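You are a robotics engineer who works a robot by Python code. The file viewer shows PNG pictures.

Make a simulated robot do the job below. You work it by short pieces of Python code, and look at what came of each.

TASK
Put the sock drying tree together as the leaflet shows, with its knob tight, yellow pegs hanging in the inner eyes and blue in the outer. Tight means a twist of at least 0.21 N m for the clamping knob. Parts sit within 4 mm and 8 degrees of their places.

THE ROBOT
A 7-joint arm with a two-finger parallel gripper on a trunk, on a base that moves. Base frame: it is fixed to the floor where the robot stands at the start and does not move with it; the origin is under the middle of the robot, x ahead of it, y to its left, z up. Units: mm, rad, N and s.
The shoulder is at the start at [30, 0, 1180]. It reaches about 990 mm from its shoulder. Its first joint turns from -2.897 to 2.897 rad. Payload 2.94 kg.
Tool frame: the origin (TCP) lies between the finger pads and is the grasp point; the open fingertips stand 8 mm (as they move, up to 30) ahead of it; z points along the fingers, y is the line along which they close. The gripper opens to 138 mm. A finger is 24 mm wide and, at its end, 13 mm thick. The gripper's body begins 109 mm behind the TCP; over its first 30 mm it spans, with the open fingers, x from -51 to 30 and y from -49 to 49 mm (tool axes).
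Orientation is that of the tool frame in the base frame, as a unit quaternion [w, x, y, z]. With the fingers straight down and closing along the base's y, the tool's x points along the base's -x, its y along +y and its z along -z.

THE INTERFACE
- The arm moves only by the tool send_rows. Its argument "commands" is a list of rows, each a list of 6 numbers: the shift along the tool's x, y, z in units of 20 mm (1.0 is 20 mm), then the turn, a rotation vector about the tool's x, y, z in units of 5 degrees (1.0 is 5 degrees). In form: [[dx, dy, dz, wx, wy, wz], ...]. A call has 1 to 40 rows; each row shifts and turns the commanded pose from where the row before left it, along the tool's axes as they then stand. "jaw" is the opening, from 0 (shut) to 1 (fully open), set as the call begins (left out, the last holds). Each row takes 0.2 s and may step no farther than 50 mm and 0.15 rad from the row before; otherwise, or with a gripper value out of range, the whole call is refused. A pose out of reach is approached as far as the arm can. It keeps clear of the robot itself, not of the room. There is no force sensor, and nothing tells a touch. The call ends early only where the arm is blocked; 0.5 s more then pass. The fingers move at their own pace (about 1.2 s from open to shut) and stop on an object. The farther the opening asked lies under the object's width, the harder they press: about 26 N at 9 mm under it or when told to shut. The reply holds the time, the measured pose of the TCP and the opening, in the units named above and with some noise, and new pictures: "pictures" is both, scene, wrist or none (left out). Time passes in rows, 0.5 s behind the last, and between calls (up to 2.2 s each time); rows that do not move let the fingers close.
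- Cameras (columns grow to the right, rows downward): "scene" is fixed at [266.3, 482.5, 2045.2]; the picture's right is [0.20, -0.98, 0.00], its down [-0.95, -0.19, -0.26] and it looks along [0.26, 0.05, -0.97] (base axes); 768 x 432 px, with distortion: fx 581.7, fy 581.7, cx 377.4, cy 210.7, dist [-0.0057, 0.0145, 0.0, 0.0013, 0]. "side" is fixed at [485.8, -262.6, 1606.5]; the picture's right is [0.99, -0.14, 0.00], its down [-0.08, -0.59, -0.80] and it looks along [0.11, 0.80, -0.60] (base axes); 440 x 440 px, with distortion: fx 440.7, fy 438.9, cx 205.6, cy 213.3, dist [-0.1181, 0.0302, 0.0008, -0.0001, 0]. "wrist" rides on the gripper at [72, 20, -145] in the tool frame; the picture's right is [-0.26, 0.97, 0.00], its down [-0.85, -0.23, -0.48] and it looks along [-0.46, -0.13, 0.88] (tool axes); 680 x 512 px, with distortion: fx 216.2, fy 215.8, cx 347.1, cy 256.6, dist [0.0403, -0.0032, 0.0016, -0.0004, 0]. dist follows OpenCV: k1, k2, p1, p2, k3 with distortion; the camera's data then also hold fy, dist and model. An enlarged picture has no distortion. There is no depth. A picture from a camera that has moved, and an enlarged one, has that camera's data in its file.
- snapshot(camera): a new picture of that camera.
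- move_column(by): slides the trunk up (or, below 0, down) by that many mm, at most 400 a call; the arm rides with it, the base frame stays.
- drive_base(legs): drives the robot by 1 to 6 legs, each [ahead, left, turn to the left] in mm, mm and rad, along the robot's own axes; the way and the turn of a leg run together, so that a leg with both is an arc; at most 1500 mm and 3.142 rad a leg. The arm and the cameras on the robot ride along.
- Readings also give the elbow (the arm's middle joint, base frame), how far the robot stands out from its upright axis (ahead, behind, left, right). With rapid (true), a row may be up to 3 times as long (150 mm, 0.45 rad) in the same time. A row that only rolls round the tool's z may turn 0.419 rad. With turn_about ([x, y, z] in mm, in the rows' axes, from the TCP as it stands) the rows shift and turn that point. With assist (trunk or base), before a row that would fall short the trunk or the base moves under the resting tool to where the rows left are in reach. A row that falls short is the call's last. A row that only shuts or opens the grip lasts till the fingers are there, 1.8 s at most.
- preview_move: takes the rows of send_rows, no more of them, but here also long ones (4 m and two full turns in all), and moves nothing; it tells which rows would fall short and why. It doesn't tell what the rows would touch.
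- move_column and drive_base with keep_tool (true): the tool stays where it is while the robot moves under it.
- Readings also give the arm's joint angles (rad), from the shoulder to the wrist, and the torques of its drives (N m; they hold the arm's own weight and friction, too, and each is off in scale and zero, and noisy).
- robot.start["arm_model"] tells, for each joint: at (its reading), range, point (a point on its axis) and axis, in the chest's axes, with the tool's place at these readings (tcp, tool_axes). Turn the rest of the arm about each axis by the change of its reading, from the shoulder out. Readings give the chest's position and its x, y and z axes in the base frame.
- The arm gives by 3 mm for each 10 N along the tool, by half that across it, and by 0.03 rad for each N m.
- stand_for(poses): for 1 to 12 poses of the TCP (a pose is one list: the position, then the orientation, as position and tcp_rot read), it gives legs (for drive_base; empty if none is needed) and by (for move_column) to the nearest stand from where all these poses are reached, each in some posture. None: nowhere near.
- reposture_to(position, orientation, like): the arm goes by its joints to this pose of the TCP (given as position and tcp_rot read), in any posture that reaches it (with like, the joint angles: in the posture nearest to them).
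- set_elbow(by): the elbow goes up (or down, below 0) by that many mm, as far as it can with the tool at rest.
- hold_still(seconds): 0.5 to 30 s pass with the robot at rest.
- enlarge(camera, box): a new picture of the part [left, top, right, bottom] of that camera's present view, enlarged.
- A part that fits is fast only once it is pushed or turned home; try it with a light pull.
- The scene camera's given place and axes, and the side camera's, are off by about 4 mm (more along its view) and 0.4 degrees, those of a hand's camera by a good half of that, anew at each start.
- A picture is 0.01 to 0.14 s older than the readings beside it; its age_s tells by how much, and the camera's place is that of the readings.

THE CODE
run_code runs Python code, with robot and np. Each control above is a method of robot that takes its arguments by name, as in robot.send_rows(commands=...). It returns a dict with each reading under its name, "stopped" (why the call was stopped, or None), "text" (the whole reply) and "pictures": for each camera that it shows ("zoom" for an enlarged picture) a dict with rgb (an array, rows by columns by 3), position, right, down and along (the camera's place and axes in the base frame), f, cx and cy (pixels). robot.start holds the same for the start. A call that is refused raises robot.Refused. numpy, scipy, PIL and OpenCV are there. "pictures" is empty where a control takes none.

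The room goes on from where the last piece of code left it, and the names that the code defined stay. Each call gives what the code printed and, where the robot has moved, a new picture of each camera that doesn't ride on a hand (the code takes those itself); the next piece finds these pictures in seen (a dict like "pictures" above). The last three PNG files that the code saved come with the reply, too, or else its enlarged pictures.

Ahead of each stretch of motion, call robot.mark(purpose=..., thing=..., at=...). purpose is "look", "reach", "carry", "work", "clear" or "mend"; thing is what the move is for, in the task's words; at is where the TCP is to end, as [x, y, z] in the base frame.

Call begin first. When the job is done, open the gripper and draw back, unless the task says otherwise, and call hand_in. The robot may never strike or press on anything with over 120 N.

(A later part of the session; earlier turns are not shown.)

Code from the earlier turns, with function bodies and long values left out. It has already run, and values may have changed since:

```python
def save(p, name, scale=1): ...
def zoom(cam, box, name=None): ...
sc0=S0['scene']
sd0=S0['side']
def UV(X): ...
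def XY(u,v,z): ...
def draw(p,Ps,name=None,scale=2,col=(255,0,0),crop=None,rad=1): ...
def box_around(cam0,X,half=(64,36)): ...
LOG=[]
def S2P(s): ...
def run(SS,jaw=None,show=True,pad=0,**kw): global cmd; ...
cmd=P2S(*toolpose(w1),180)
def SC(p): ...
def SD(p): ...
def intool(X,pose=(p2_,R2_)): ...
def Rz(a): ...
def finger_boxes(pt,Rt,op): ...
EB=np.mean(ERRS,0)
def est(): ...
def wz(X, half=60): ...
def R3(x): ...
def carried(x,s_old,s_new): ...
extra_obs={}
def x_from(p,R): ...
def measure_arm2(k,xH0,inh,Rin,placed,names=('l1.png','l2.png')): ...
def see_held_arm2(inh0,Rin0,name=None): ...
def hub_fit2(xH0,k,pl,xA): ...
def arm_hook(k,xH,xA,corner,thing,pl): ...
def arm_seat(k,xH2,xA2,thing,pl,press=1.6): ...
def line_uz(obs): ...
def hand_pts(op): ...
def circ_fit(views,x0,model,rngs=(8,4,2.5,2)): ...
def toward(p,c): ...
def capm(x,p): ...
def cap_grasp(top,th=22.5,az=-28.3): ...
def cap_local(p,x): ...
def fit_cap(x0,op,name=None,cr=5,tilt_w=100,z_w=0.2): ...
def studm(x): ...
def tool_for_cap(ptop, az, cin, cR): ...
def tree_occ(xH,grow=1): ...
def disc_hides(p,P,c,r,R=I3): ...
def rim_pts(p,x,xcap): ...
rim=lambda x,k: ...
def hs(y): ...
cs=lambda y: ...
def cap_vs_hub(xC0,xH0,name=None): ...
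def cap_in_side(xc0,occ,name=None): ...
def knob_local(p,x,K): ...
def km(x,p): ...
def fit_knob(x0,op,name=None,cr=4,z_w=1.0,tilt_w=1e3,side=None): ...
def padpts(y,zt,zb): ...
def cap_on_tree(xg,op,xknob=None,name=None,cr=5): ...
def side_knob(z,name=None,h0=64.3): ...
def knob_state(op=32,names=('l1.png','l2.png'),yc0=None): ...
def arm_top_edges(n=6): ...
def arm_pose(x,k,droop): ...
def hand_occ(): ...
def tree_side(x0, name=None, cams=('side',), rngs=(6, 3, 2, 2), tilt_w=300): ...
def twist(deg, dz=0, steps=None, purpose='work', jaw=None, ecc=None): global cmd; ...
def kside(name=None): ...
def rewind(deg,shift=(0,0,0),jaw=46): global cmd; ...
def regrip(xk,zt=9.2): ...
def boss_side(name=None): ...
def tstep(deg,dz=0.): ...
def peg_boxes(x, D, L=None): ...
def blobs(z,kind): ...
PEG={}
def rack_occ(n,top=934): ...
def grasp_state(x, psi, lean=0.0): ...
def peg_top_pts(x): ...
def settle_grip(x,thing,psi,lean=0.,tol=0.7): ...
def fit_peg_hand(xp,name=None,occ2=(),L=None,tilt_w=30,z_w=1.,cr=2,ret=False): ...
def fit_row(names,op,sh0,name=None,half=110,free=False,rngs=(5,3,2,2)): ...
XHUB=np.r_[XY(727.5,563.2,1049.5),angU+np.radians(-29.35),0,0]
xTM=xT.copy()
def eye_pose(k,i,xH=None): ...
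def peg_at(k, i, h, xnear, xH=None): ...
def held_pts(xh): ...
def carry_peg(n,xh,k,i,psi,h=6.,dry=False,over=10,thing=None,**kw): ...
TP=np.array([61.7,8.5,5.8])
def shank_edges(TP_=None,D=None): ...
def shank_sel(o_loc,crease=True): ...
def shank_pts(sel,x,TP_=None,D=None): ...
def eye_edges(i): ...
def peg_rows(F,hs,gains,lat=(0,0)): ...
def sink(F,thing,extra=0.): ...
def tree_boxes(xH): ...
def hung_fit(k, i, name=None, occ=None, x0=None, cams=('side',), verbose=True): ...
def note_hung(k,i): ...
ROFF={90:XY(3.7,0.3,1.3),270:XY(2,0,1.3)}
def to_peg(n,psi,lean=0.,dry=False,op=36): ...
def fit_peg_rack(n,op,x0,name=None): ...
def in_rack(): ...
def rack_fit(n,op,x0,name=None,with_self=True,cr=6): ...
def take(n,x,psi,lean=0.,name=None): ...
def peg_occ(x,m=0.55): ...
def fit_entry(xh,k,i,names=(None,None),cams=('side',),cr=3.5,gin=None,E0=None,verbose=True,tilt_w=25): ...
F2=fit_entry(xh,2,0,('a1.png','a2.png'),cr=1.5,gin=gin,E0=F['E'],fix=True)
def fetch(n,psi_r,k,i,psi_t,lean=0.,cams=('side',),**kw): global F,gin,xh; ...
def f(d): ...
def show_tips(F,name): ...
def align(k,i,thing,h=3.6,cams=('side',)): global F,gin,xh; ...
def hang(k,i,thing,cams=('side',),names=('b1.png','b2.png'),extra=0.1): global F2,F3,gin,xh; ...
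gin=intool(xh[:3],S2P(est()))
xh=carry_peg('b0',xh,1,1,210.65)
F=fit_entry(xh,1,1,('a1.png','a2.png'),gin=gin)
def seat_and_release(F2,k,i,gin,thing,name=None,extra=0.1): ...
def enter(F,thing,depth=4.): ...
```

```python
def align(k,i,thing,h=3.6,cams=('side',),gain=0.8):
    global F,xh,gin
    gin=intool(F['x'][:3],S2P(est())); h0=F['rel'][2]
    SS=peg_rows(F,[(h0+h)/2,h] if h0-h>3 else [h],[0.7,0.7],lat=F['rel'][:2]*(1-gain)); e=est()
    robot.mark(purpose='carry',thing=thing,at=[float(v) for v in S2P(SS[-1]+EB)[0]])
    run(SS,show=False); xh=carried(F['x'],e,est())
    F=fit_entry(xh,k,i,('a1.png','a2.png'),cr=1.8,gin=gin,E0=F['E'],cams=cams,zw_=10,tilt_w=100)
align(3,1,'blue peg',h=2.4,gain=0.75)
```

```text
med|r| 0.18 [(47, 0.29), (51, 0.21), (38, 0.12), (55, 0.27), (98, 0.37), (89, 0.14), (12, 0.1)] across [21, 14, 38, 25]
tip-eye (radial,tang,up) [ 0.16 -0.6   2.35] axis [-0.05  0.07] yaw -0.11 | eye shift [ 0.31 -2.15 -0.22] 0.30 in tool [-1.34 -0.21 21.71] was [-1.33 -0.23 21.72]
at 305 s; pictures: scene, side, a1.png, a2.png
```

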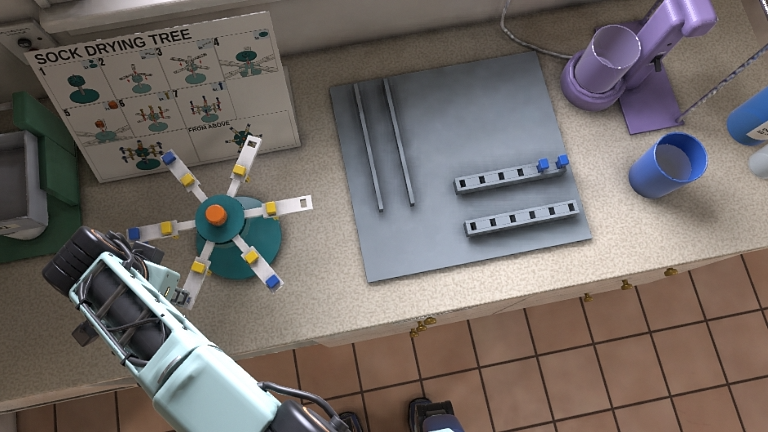

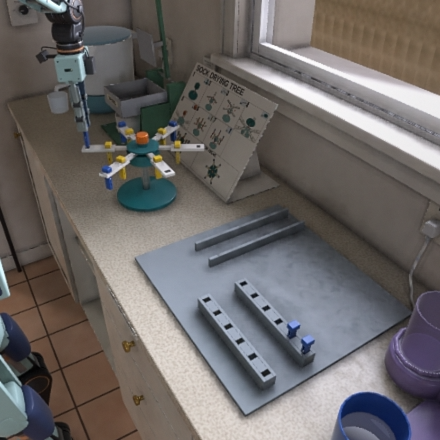

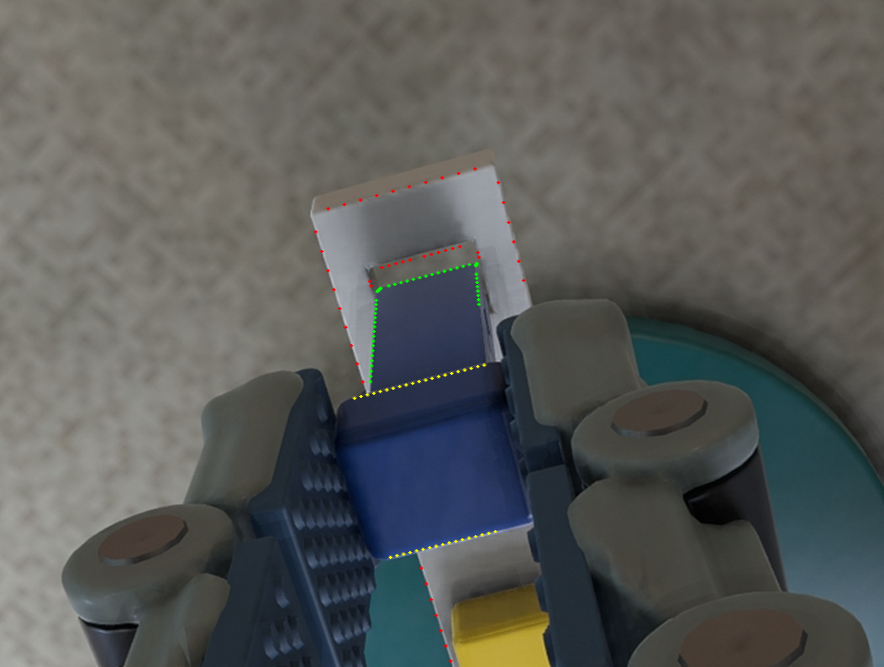

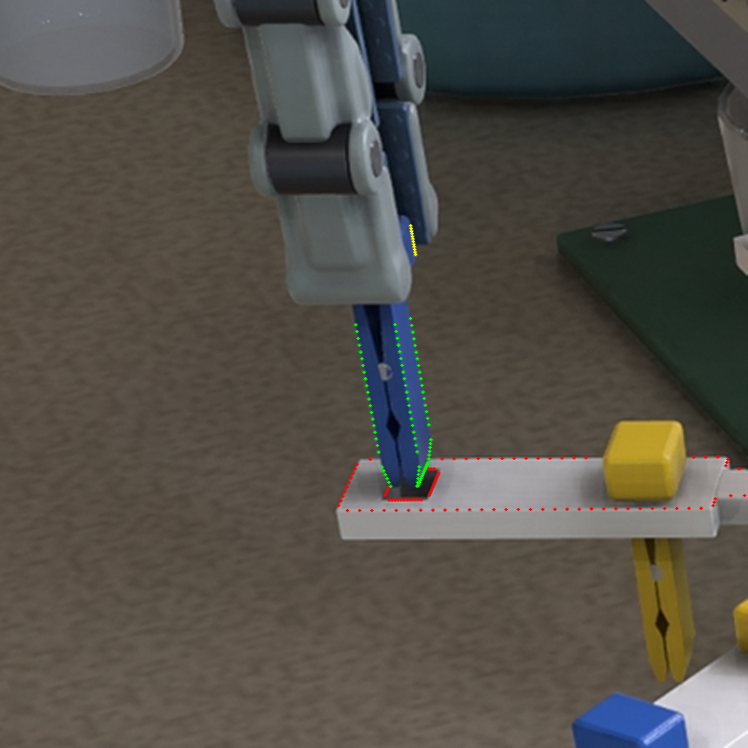

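```python
hang(3,1,'blue peg',extra=-0.4,names=(None,None))
y_,xp=hung_fit(3,1,'b3.png',occ=finger_boxes(*S2P(est()),36))
fetch('b4',90,0,1,150.65)
```

```text
rows 4 t 306.1 at [ 597.52  635.07 1136.68  150.64    0.79    0.69] err [-0.54  0.23 -2.52 -0.39  0.09  0.14] open 20.1 
  q [-0.53  0.31  0.19  1.81 -0.07  1.01  1.26] tau [  0.5  -12.49  -0.21  -6.13  -0.29  -0.13   0.04] chest z 1228.1
med|r| 0.20 [(31, 0.17), (34, 0.37), (38, 0.13), (36, 0.19), (72, 0.48), (68, 0.14), (10, 0.2)] across [10, 0, 38, 11]
tip-eye (radial,tang,up) [-0.4  -0.06 -1.66] axis [-0.01  0.01] yaw 0.01 | eye shift [-0.11 -2.   -2.06] 0.27 in tool [-1.33 -0.22 21.7 ] was [-1.34 -0.21 21.71]
Traceback (most recent call last):
  File "code155", line 2, in <module>
    hang(3,1,'blue peg',extra=-0.4,names=(None,None))
    ~~~~^^^^^^^^^^^^^^^^^^^^^^^^^^^^^^^^^^^^^^^^^^^^^
  File "code144", line 20, in hang
    if F2['rel'][2]>-2.0 or F2['med']>0.6: raise RuntimeError('not entered')
                                           ^^^^^^^^^^^^^^^^^^^^^^^^^^^^^^^^^
RuntimeError: not entered
at 306 s; pictures: scene, side, 1043_zoom.png, 1044_zoom.png, 1045_zoom.png
```

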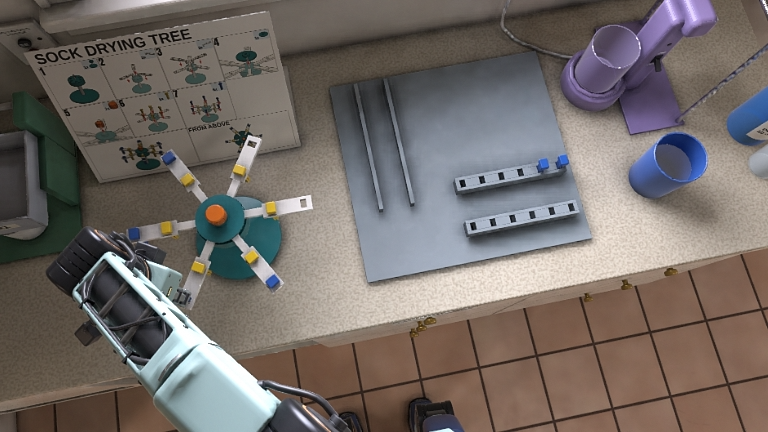

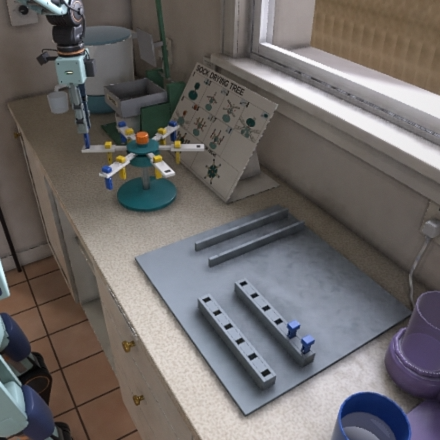

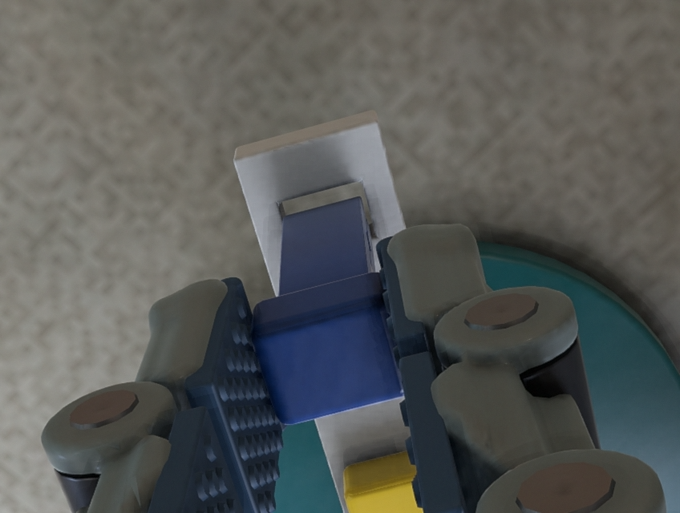

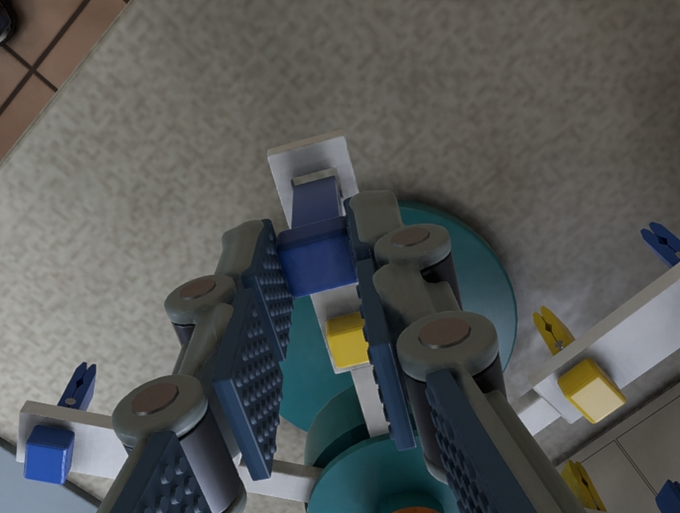

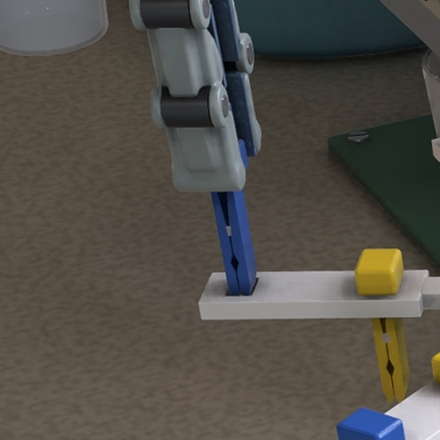

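```python
pm,Re=eye_pose(3,1,xTM)
z=SD(zoom('side',box_around(sd0,pm+[0,0,10],(12,12))))
y=F2['y']; x=F2['x'].copy(); x[:3]+=y[10:13]; E=F2['E'].copy(); E[:3]+=y[10:13]
sel=shank_sel(R3(x[3:]).T@(np.array(z['position'])-x[:3])); Pe,Te=eye_edges(1)
draw(z,[shank_pts(sel,x)[0],E[:3]+Pe@Rz(E[3]).T],'a1.png',scale=2.4,rad=1.5)
zw=wz(F2['E'][:3]+[0,0,3],half=24); sel=shank_sel(R3(x[3:]).T@(np.array(zw['position'])-F2['x'][:3]))
draw(zw,[shank_pts(sel,F2['x'])[0],F2['E'][:3]+Pe@Rz(E[3]).T],'a2.png',scale=1.6,rad=1.5)
zs2=SC(zoom('scene',box_around(sc0,pm+[0,0,5],(32,18)))); save(zs2,'a3.png',1.4)
print([ (l['t'],l['tau'][[1,3,5]]) for l in LOG[-5:]])
```

```text
[(299.2, array([-22.07,  -6.75,   0.01])), (303.8, array([-13.98,  -7.2 ,  -0.07])), (304.6, array([-13.81,  -7.37,   0.07])), (305.1, array([-14.6,  -6.8,  -0.1])), (306.1, array([-12.49,  -6.13,  -0.13]))]
at 306 s; pictures: a1.png, a2.png, a3.png
```

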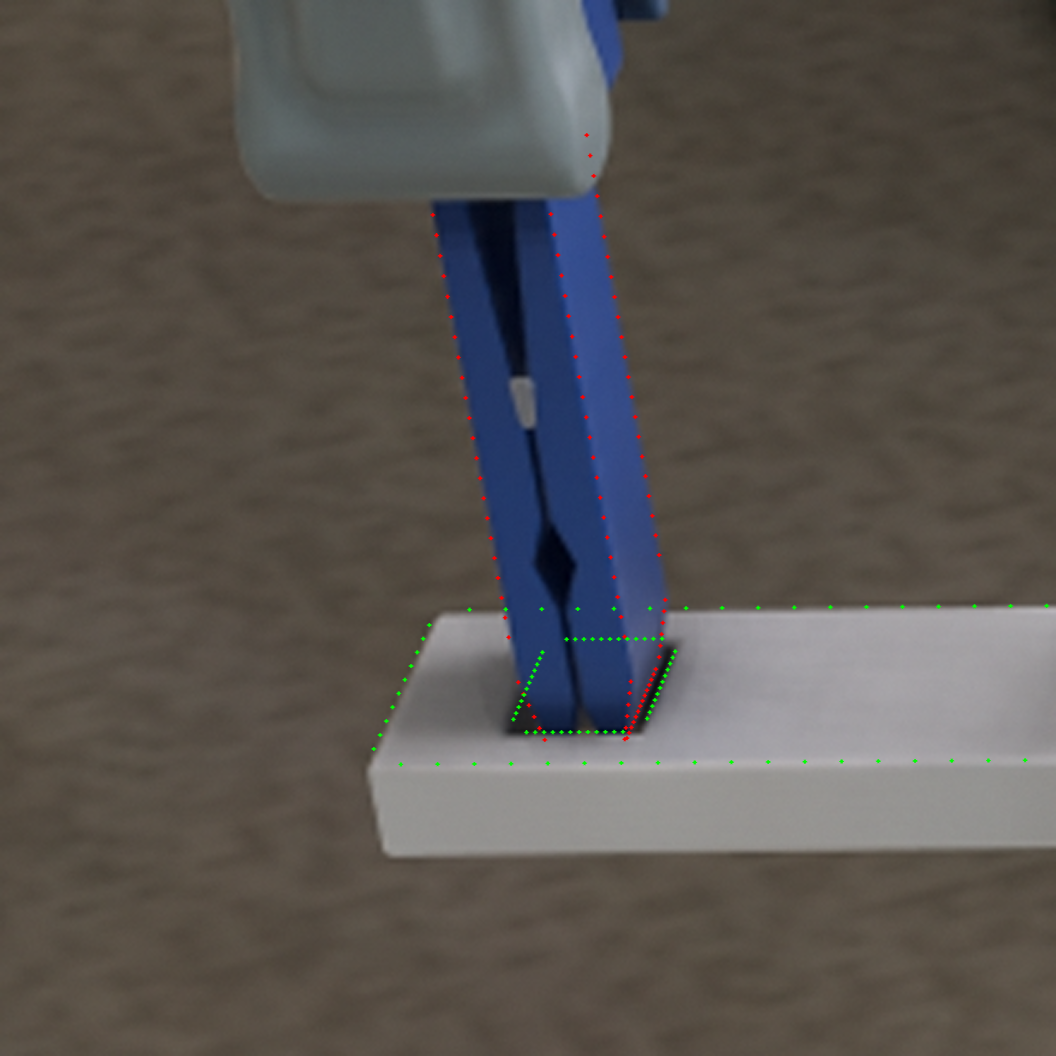

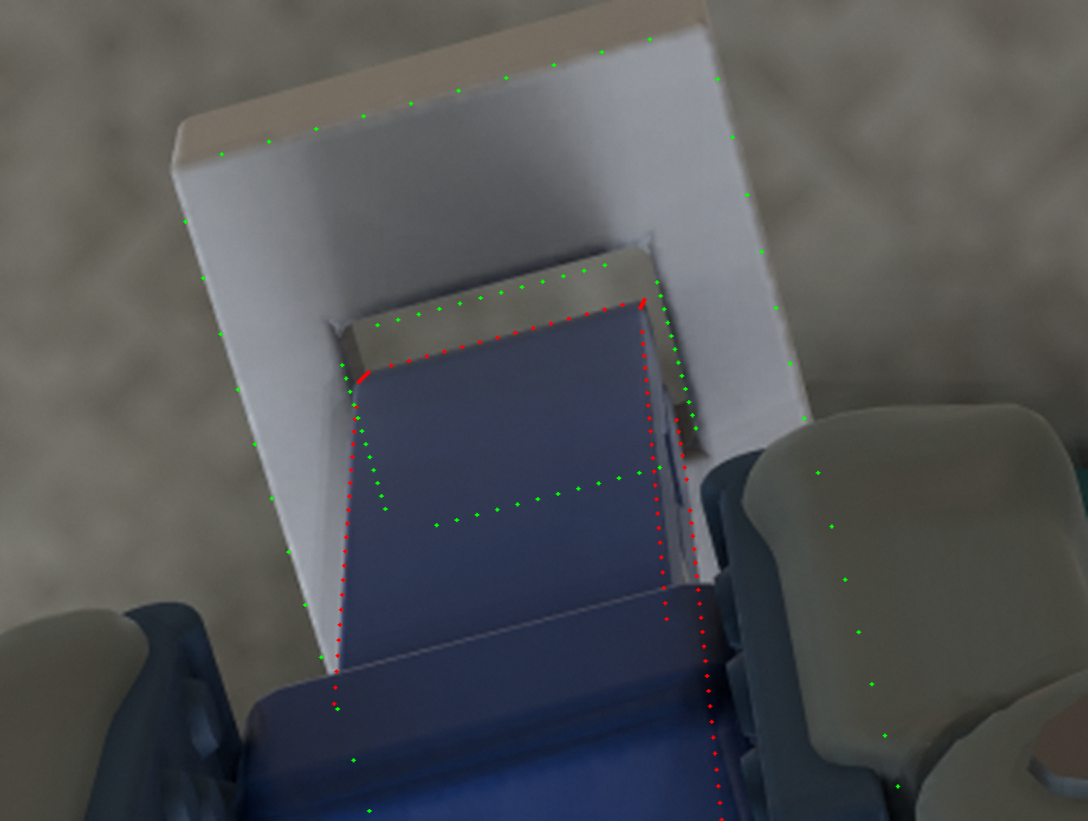

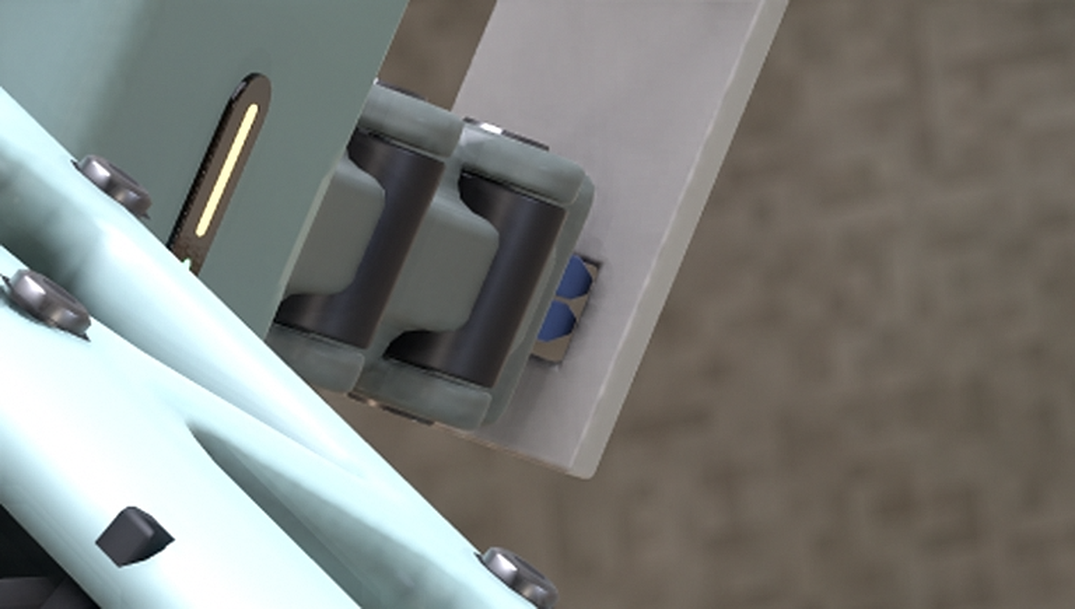

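```python
Fq=fit_entry(xh,3,1,cr=0,gin=gin,E0=F2['E'],zw_=20,tilt_w=300)
e=est(); rad=np.r_[UV(Re[:,0]),0,0,0]; up=np.array([0,0,1.,0,0,0])
SS=[cmd+up*2.2+rad*0.3,cmd+up*2.4+rad*0.9,cmd+up*0.8+rad*0.9,cmd-up*0.6+rad*0.9]
robot.mark(purpose='mend',thing='blue peg',at=[float(v) for v in S2P(SS[-1]+EB)[0]])
run(SS); xh=carried(xh,e,est())
E0=F2['E'].copy(); E0[2]+=1.5
F2=fit_entry(xh,3,1,('a1.png','a2.png'),cr=1.5,gin=gin,E0=E0,fix=True)
```

```text
med|r| 0.32 [(53, 0.48), (38, 0.35), (38, 0.21), (59, 0.4), (93, 0.58), (71, 0.18), (9, 0.1)] across [20, 0, 38, 22]
tip-eye (radial,tang,up) [-0.72 -0.03 -1.03] axis [-0.03 -0.02] yaw -0.05 | eye shift [-0.41 -1.83 -2.68] 0.18 in tool [-1.33 -0.22 21.7 ] was [-1.34 -0.21 21.71]
rows 4 t 307.2 at [ 597.21  634.92 1134.56  150.52    0.9     0.6 ] err [-0.08 -0.37 -4.04 -0.51  0.2   0.05] open 20.1 
  q [-0.54  0.31  0.19  1.81 -0.07  1.01  1.26] tau [ -0.1  -13.95   0.47  -7.01  -0.04  -0.07   0.12] chest z 1228.1
med|r| 0.22 [(31, 0.29), (29, 0.36), (38, 0.09), (36, 0.23), (65, 0.67), (62, 0.13), (11, 0.12)] across [10, 0, 38, 11]
tip-eye (radial,tang,up) [-0.05  0.12 -3.43] axis [-0.01  0.01] yaw -0.01 | eye shift [-0.5  -1.57 -0.89] 0.29 in tool [-1.33 -0.22 21.71] was [-1.34 -0.21 21.71]
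at 307 s; pictures: scene, side, a1.png, a2.png
```

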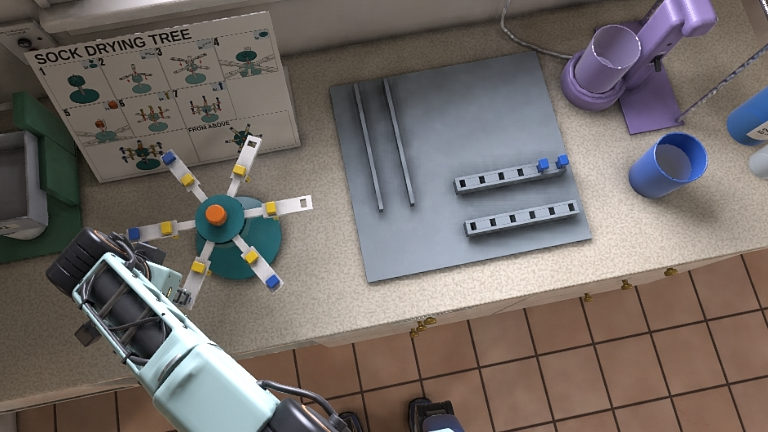

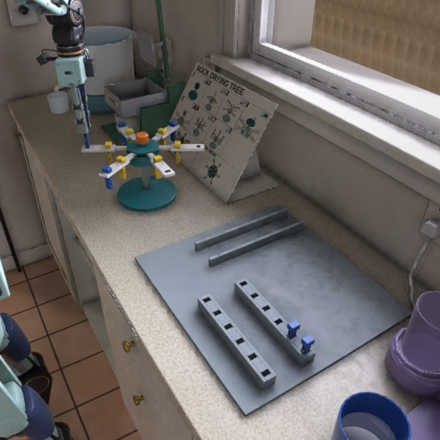

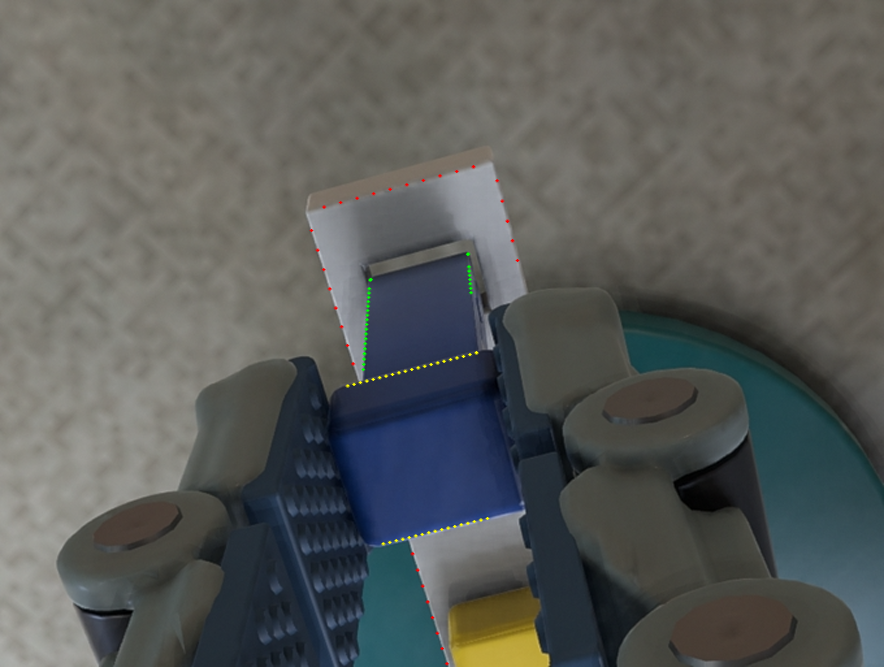

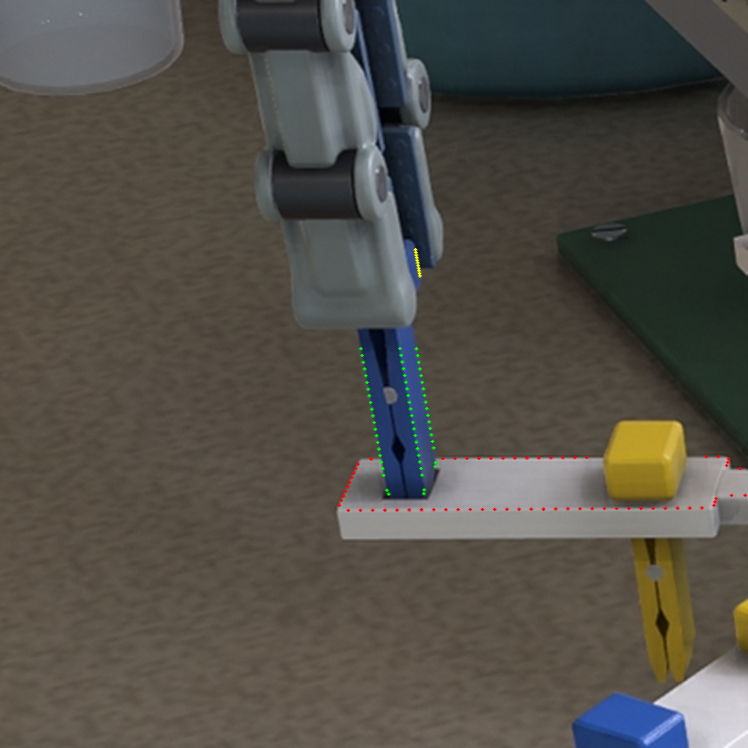

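```python
F3=seat_and_release(F2,3,1,gin,'blue peg',extra=-0.4)
y_,xp=hung_fit(3,1,'b3.png',occ=finger_boxes(*S2P(est()),36))
fetch('b4',90,0,1,150.65)
```

```text
rows 5 t 308.5 at [ 596.45  635.   1087.65  150.44    0.97    0.48] err [-0.84 -0.43 -4.88 -0.59  0.27 -0.06] open 20.1 
  q [-0.55  0.37  0.18  1.87 -0.09  0.89  1.28] tau [ -0.7  -14.62   0.92  -5.48   0.18   0.14   0.07] chest z 1228.1
med|r| 0.29 [(12, 0.54), (38, 1.08), (32, 0.16), (48, 0.48), (79, 0.24), (7, 0.08)] across [7, 38, 7]
tip-eye (radial,tang,up) [  1.18   0.68 -49.78] axis [-0.01  0.01] yaw 0.01 | eye shift [ 0.83 -1.52 -0.61] 0.27 in tool [-1.29 -0.21 21.71] was [-1.34 -0.21 21.71]
gap 0.12
(3, 1) head off (rad,tang,gap) [ 1.26 -0.01  0.25] tilt,yaw [ 0.46 -0.02 -0.19] | arm [-0.4   1.05 -0.06] 0.39 med 0.24 [44, 79, 13]
rows 21 clear [('hang31', (6.9, 0)), ('peg_b4', (7.2, 20)), ('placed3_1', (7.6, 0)), ('peg_b5', (22.8, 19))]
rows 22 t 313.7 at [748.85 -56.59 990.74  90.46  -0.01   0.02] err [-4.   -1.27 -2.35 -0.04 -0.02 -0.02] open 36.1 
  q [ 0.52  1.01 -0.28  1.06  0.27  1.1   0.77] tau [  0.5  -22.8   -1.65  -7.32   0.07  -0.05  -0.02] chest z 1228.1
n 301 med|r| 0.41 frac<0.6: 0.68
b4 off [2.81 2.11 0.25] yaw -0.41 in tool [ 0.6  -1.2  21.76]
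rows 1 t 315.0 at [748.78 -55.16 989.86  89.93  -0.01  -0.08] err [-2.86 -0.45 -1.67 -0.36 -0.02 -0.12] open 19.8 
  q [ 0.52  1.01 -0.28  1.07  0.27  1.1   0.77] tau [  0.3  -22.58  -2.02  -7.06  -0.04   0.     0.08] chest z 1228.1
corr [-1.2   0.6  -1.56 -0.2 ]
n 57 med|r| 0.04 frac<0.6: 1.00
b4 off [ 1.57  0.41 -1.01] yaw 0.32 in tool [-1.71 -1.25 21.48]
rows 18 clear [('placed0_1', (5.7, 17)), ('counter', (6.1, 0)), ('peg_b5', (22.1, 0)), ('mixer', (30.4, 1))]
rows 19 t 319.2 at [ 854.03  490.84 1145.83  149.85    0.42   -0.29] err [-1.91 -0.95 -2.87 -0.33  0.23 -0.35] open 19.8 
  q [-0.25  0.8   0.    0.98 -0.    1.36  0.77] tau [  0.49 -20.96  -0.17  -8.02  -0.05   0.08   0.02] chest z 1227.4
med|r| 0.30 [(59, 0.63), (47, 0.28), (37, 0.17), (102, 0.44), (124, 0.39), (48, 0.3)] across [12, 14, 37, 18]
tip-eye (radial,tang,up) [-0.9   0.23  8.6 ] axis [-0.01  0.62] yaw 0.01 | eye shift [-0.44 -0.93 -1.72] -0.50 in tool [-0.89 -0.02 20.59] was [-1.71  0.1  21.48]
at 319 s; pictures: scene, side, b3.png, a1.png, a2.png
```

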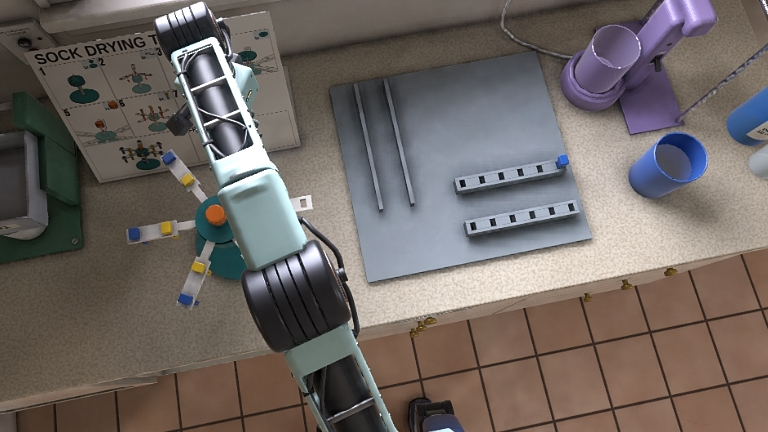

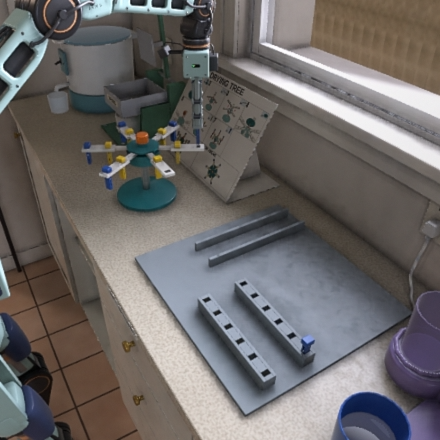

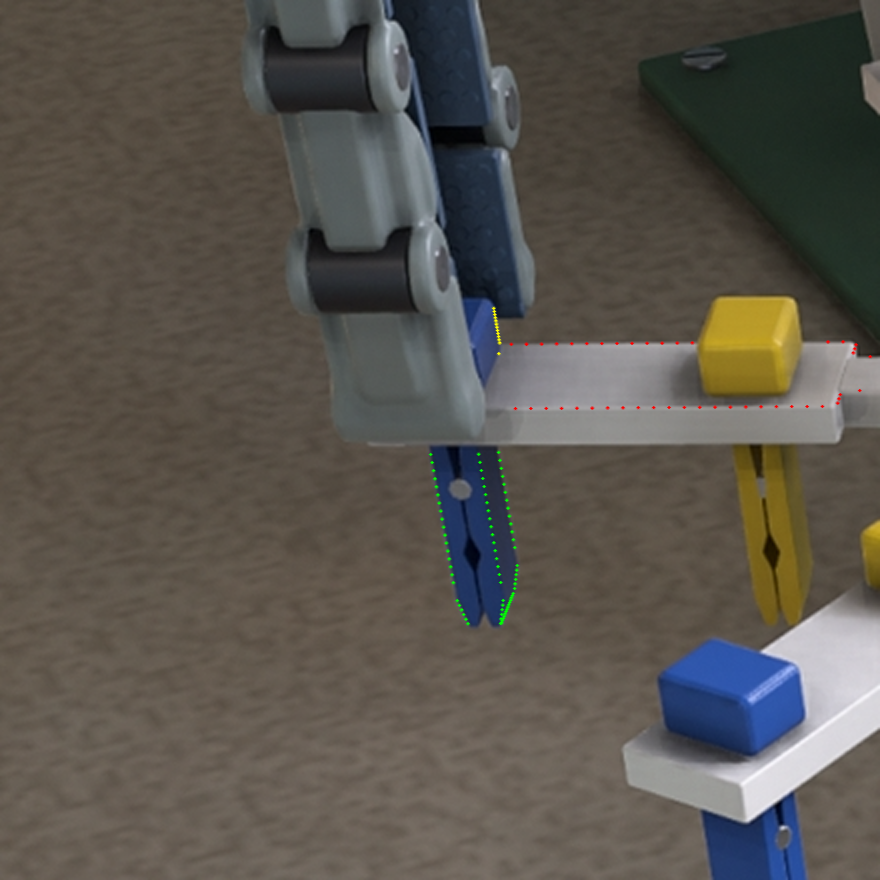

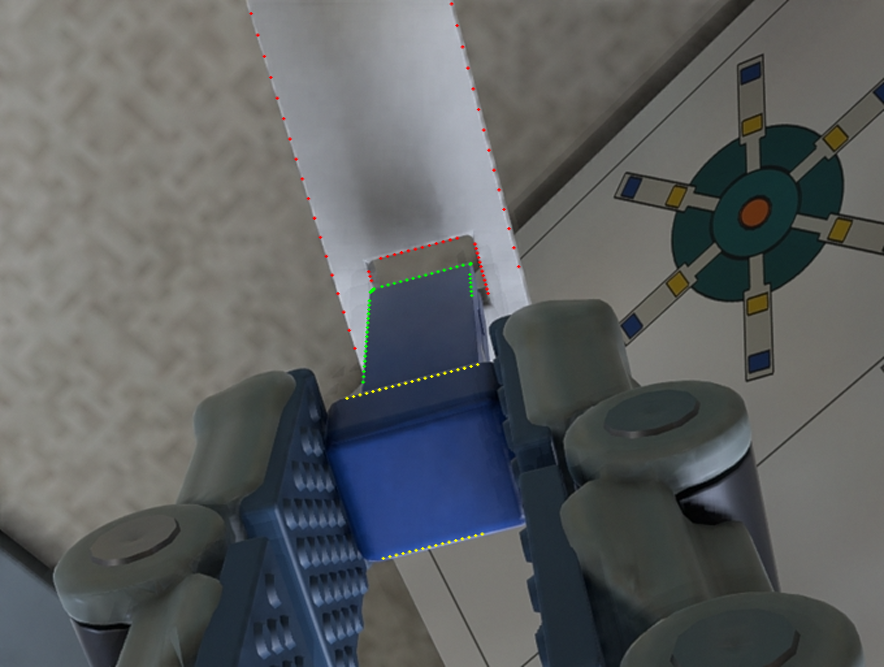

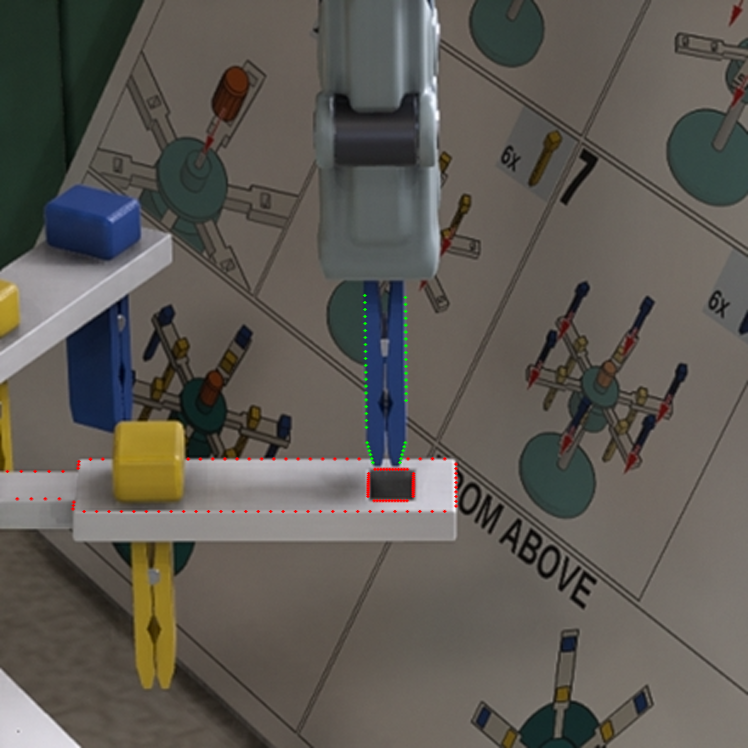

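```python
align(0,1,'blue peg',h=2.8,gain=0.8)
hang(0,1,'blue peg',extra=-0.4,names=(None,'b2.png'))
y_,xp=hung_fit(0,1,'b3.png',occ=finger_boxes(*S2P(est()),36))
```

```text
med|r| 0.25 [(33, 0.3), (33, 0.16), (37, 0.12), (73, 0.38), (101, 0.31), (52, 0.3)] across [0, 0, 37, 5]
tip-eye (radial,tang,up) [-2.29  0.29 -1.42] axis [0.01 0.08] yaw -0.13 | eye shift [ 1.29 -2.14  2.53] -0.24 in tool [-0.89 -0.09 20.56] was [-0.89 -0.02 20.59]
Traceback (most recent call last):
  File "code159", line 3, in <module>
    hang(0,1,'blue peg',extra=-0.4,names=(None,'b2.png'))
    ~~~~^^^^^^^^^^^^^^^^^^^^^^^^^^^^^^^^^^^^^^^^^^^^^^^^^
  File "code144", line 13, in hang
    if F['med']>0.5 or F['nac'][0]<6 or not 1.5<F['rel'][2]<11: raise RuntimeError('fit doubtful')
                                                                ^^^^^^^^^^^^^^^^^^^^^^^^^^^^^^^^^^
RuntimeError: fit doubtful
at 320 s; pictures: scene, side, a1.png, a2.png
```

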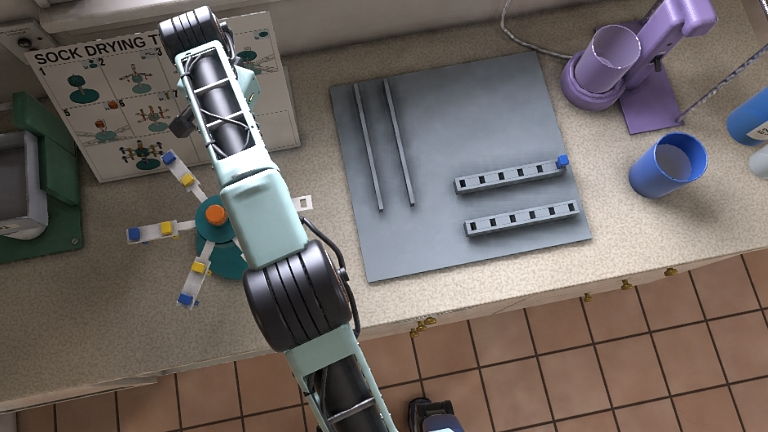

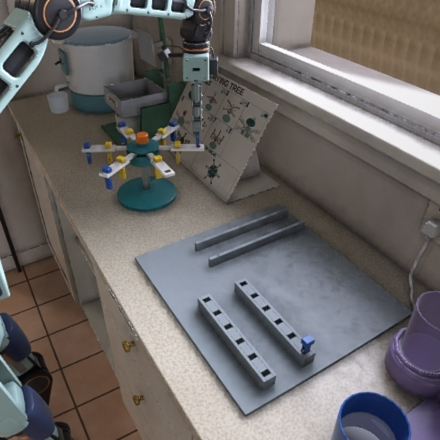

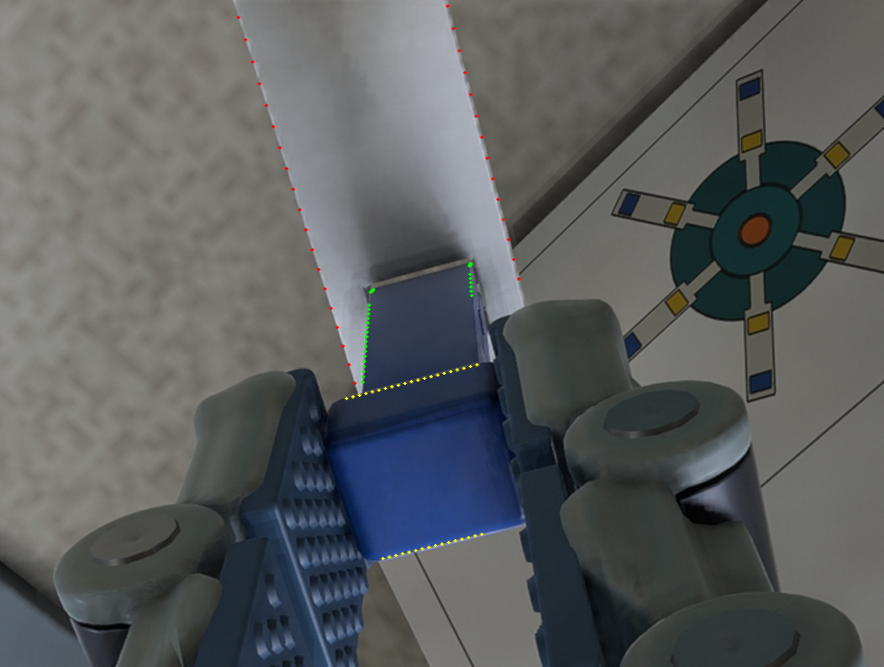

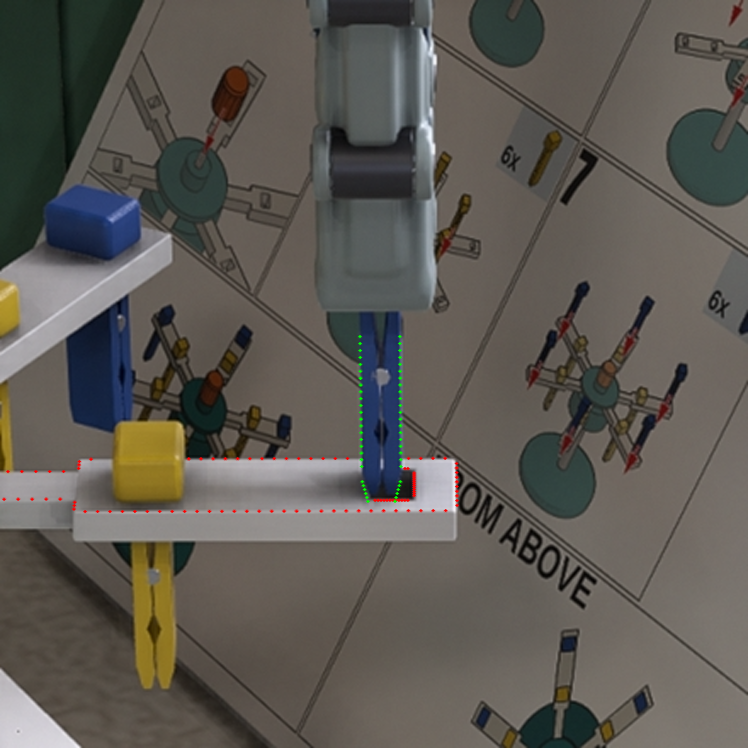

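```python
print([(l['t'],l['tau'][[1,3,5]],l['r']['chest position'][2],UV(l['p'])) for l in LOG[-3:]], est())
pm,Re=eye_pose(0,1,xTM)
def closeups(F,k,i):
    pm,Re=eye_pose(k,i,xTM)
    z=SD(zoom('side',box_around(sd0,pm+[0,0,10],(12,12))))
    y=F['y']; x=F['x'].copy(); x[:3]+=y[10:13]; E=F['E'].copy(); E[:3]+=y[10:13]
    sel=shank_sel(R3(x[3:]).T@(np.array(z['position'])-x[:3])); Pe,Te=eye_edges(i)
    draw(z,[shank_pts(sel,x)[0],E[:3]+Pe@Rz(E[3]).T],'a1.png',scale=2.2,rad=1.3)
    zw=wz(F['E'][:3]+[0,0,3],half=24); sel=shank_sel(R3(x[3:]).T@(np.array(zw['position'])-F['x'][:3]))
    draw(zw,[shank_pts(sel,F['x'])[0],F['E'][:3]+Pe@Rz(E[3]).T],'a2.png',scale=1.4,rad=1.3)
closeups(F,0,1)
```

```text
[(315.0, array([-22.58,  -7.06,   0.  ]), 1228.1, array([750.73, -55.18, 990.9 ])), (319.2, array([-20.96,  -8.02,   0.08]), 1227.4, array([ 855.98,  492.34, 1146.6 ])), (320.1, array([-22.17,  -7.55,  -0.08]), 1227.4, array([ 854.89,  492.57, 1139.7 ]))] [ 855.36  490.3  1140.72  150.12    0.33    0.22]
at 320 s; pictures: a1.png, a2.png
```

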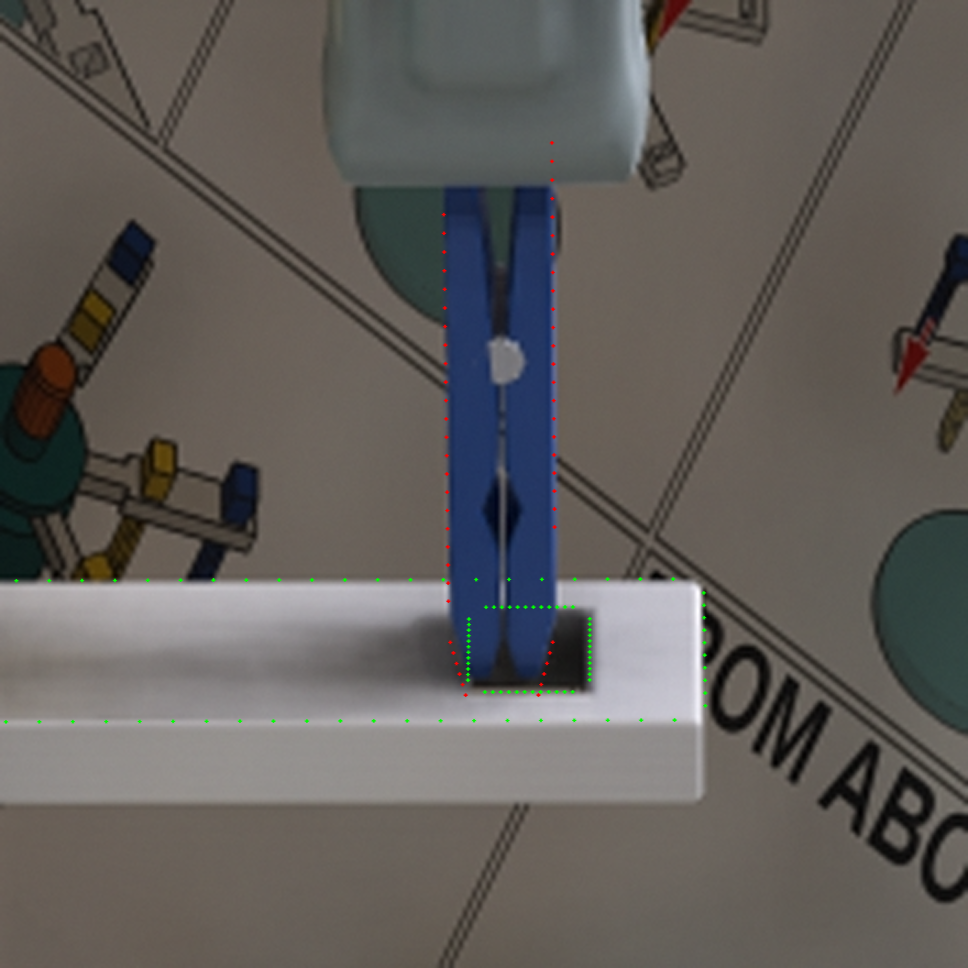

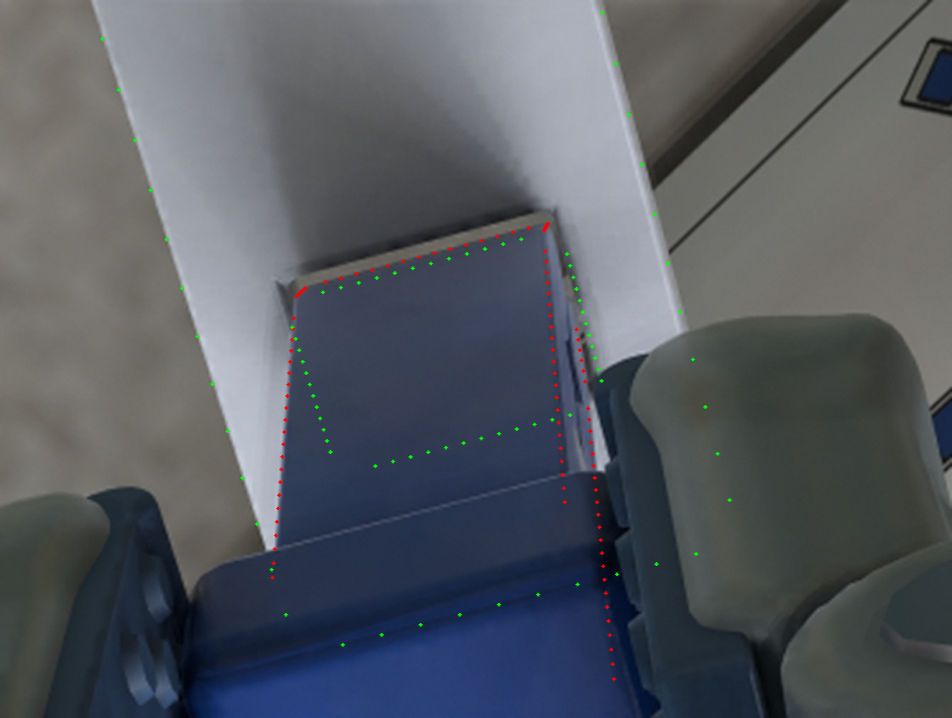

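```python
e=est(); rad=np.r_[UV(Re[:,0]),0,0,0]; tan=np.r_[UV(Re[:,1]),0,0,0]
xh=F['x'].copy(); tip=xh[:3]-R3(xh[3:])[:,2]*TP[0]; E0=F['E'].copy(); E0[:3]=tip-Re@[-2.3,0.3,0.7]
SS=[cmd+up*1.6+rad*0.8,cmd+up*1.8+rad*2.0-tan*0.2]
robot.mark(purpose='mend',thing='blue peg',at=[float(v) for v in S2P(SS[-1]+EB)[0]])
run(SS); xh=carried(xh,e,est())
F=fit_entry(xh,0,1,cr=1.5,gin=gin,E0=E0,zw_=10,tilt_w=100)
closeups(F,0,1)
```

```text
rows 2 t 320.8 at [ 856.98  488.83 1141.77  149.94    0.44    0.32] err [-0.82 -0.74 -2.92 -0.23  0.03 -0.13] open 19.8 
  q [-0.24  0.8   0.    0.98  0.    1.35  0.76] tau [  0.13 -21.56  -0.25  -7.6    0.    -0.09   0.  ] chest z 1227.4
med|r| 0.31 [(61, 0.5), (50, 0.24), (37, 0.15), (103, 0.4), (106, 0.39), (48, 0.27)] across [12, 14, 37, 18]
tip-eye (radial,tang,up) [ 1.93 -0.34  4.02] axis [0.05 0.11] yaw 0.14 | eye shift [-0.47 -0.61 -1.07] -0.48 in tool [-0.86 -0.05 20.53] was [-0.89 -0.02 20.59]
at 321 s; pictures: scene, side, a1.png, a2.png
```

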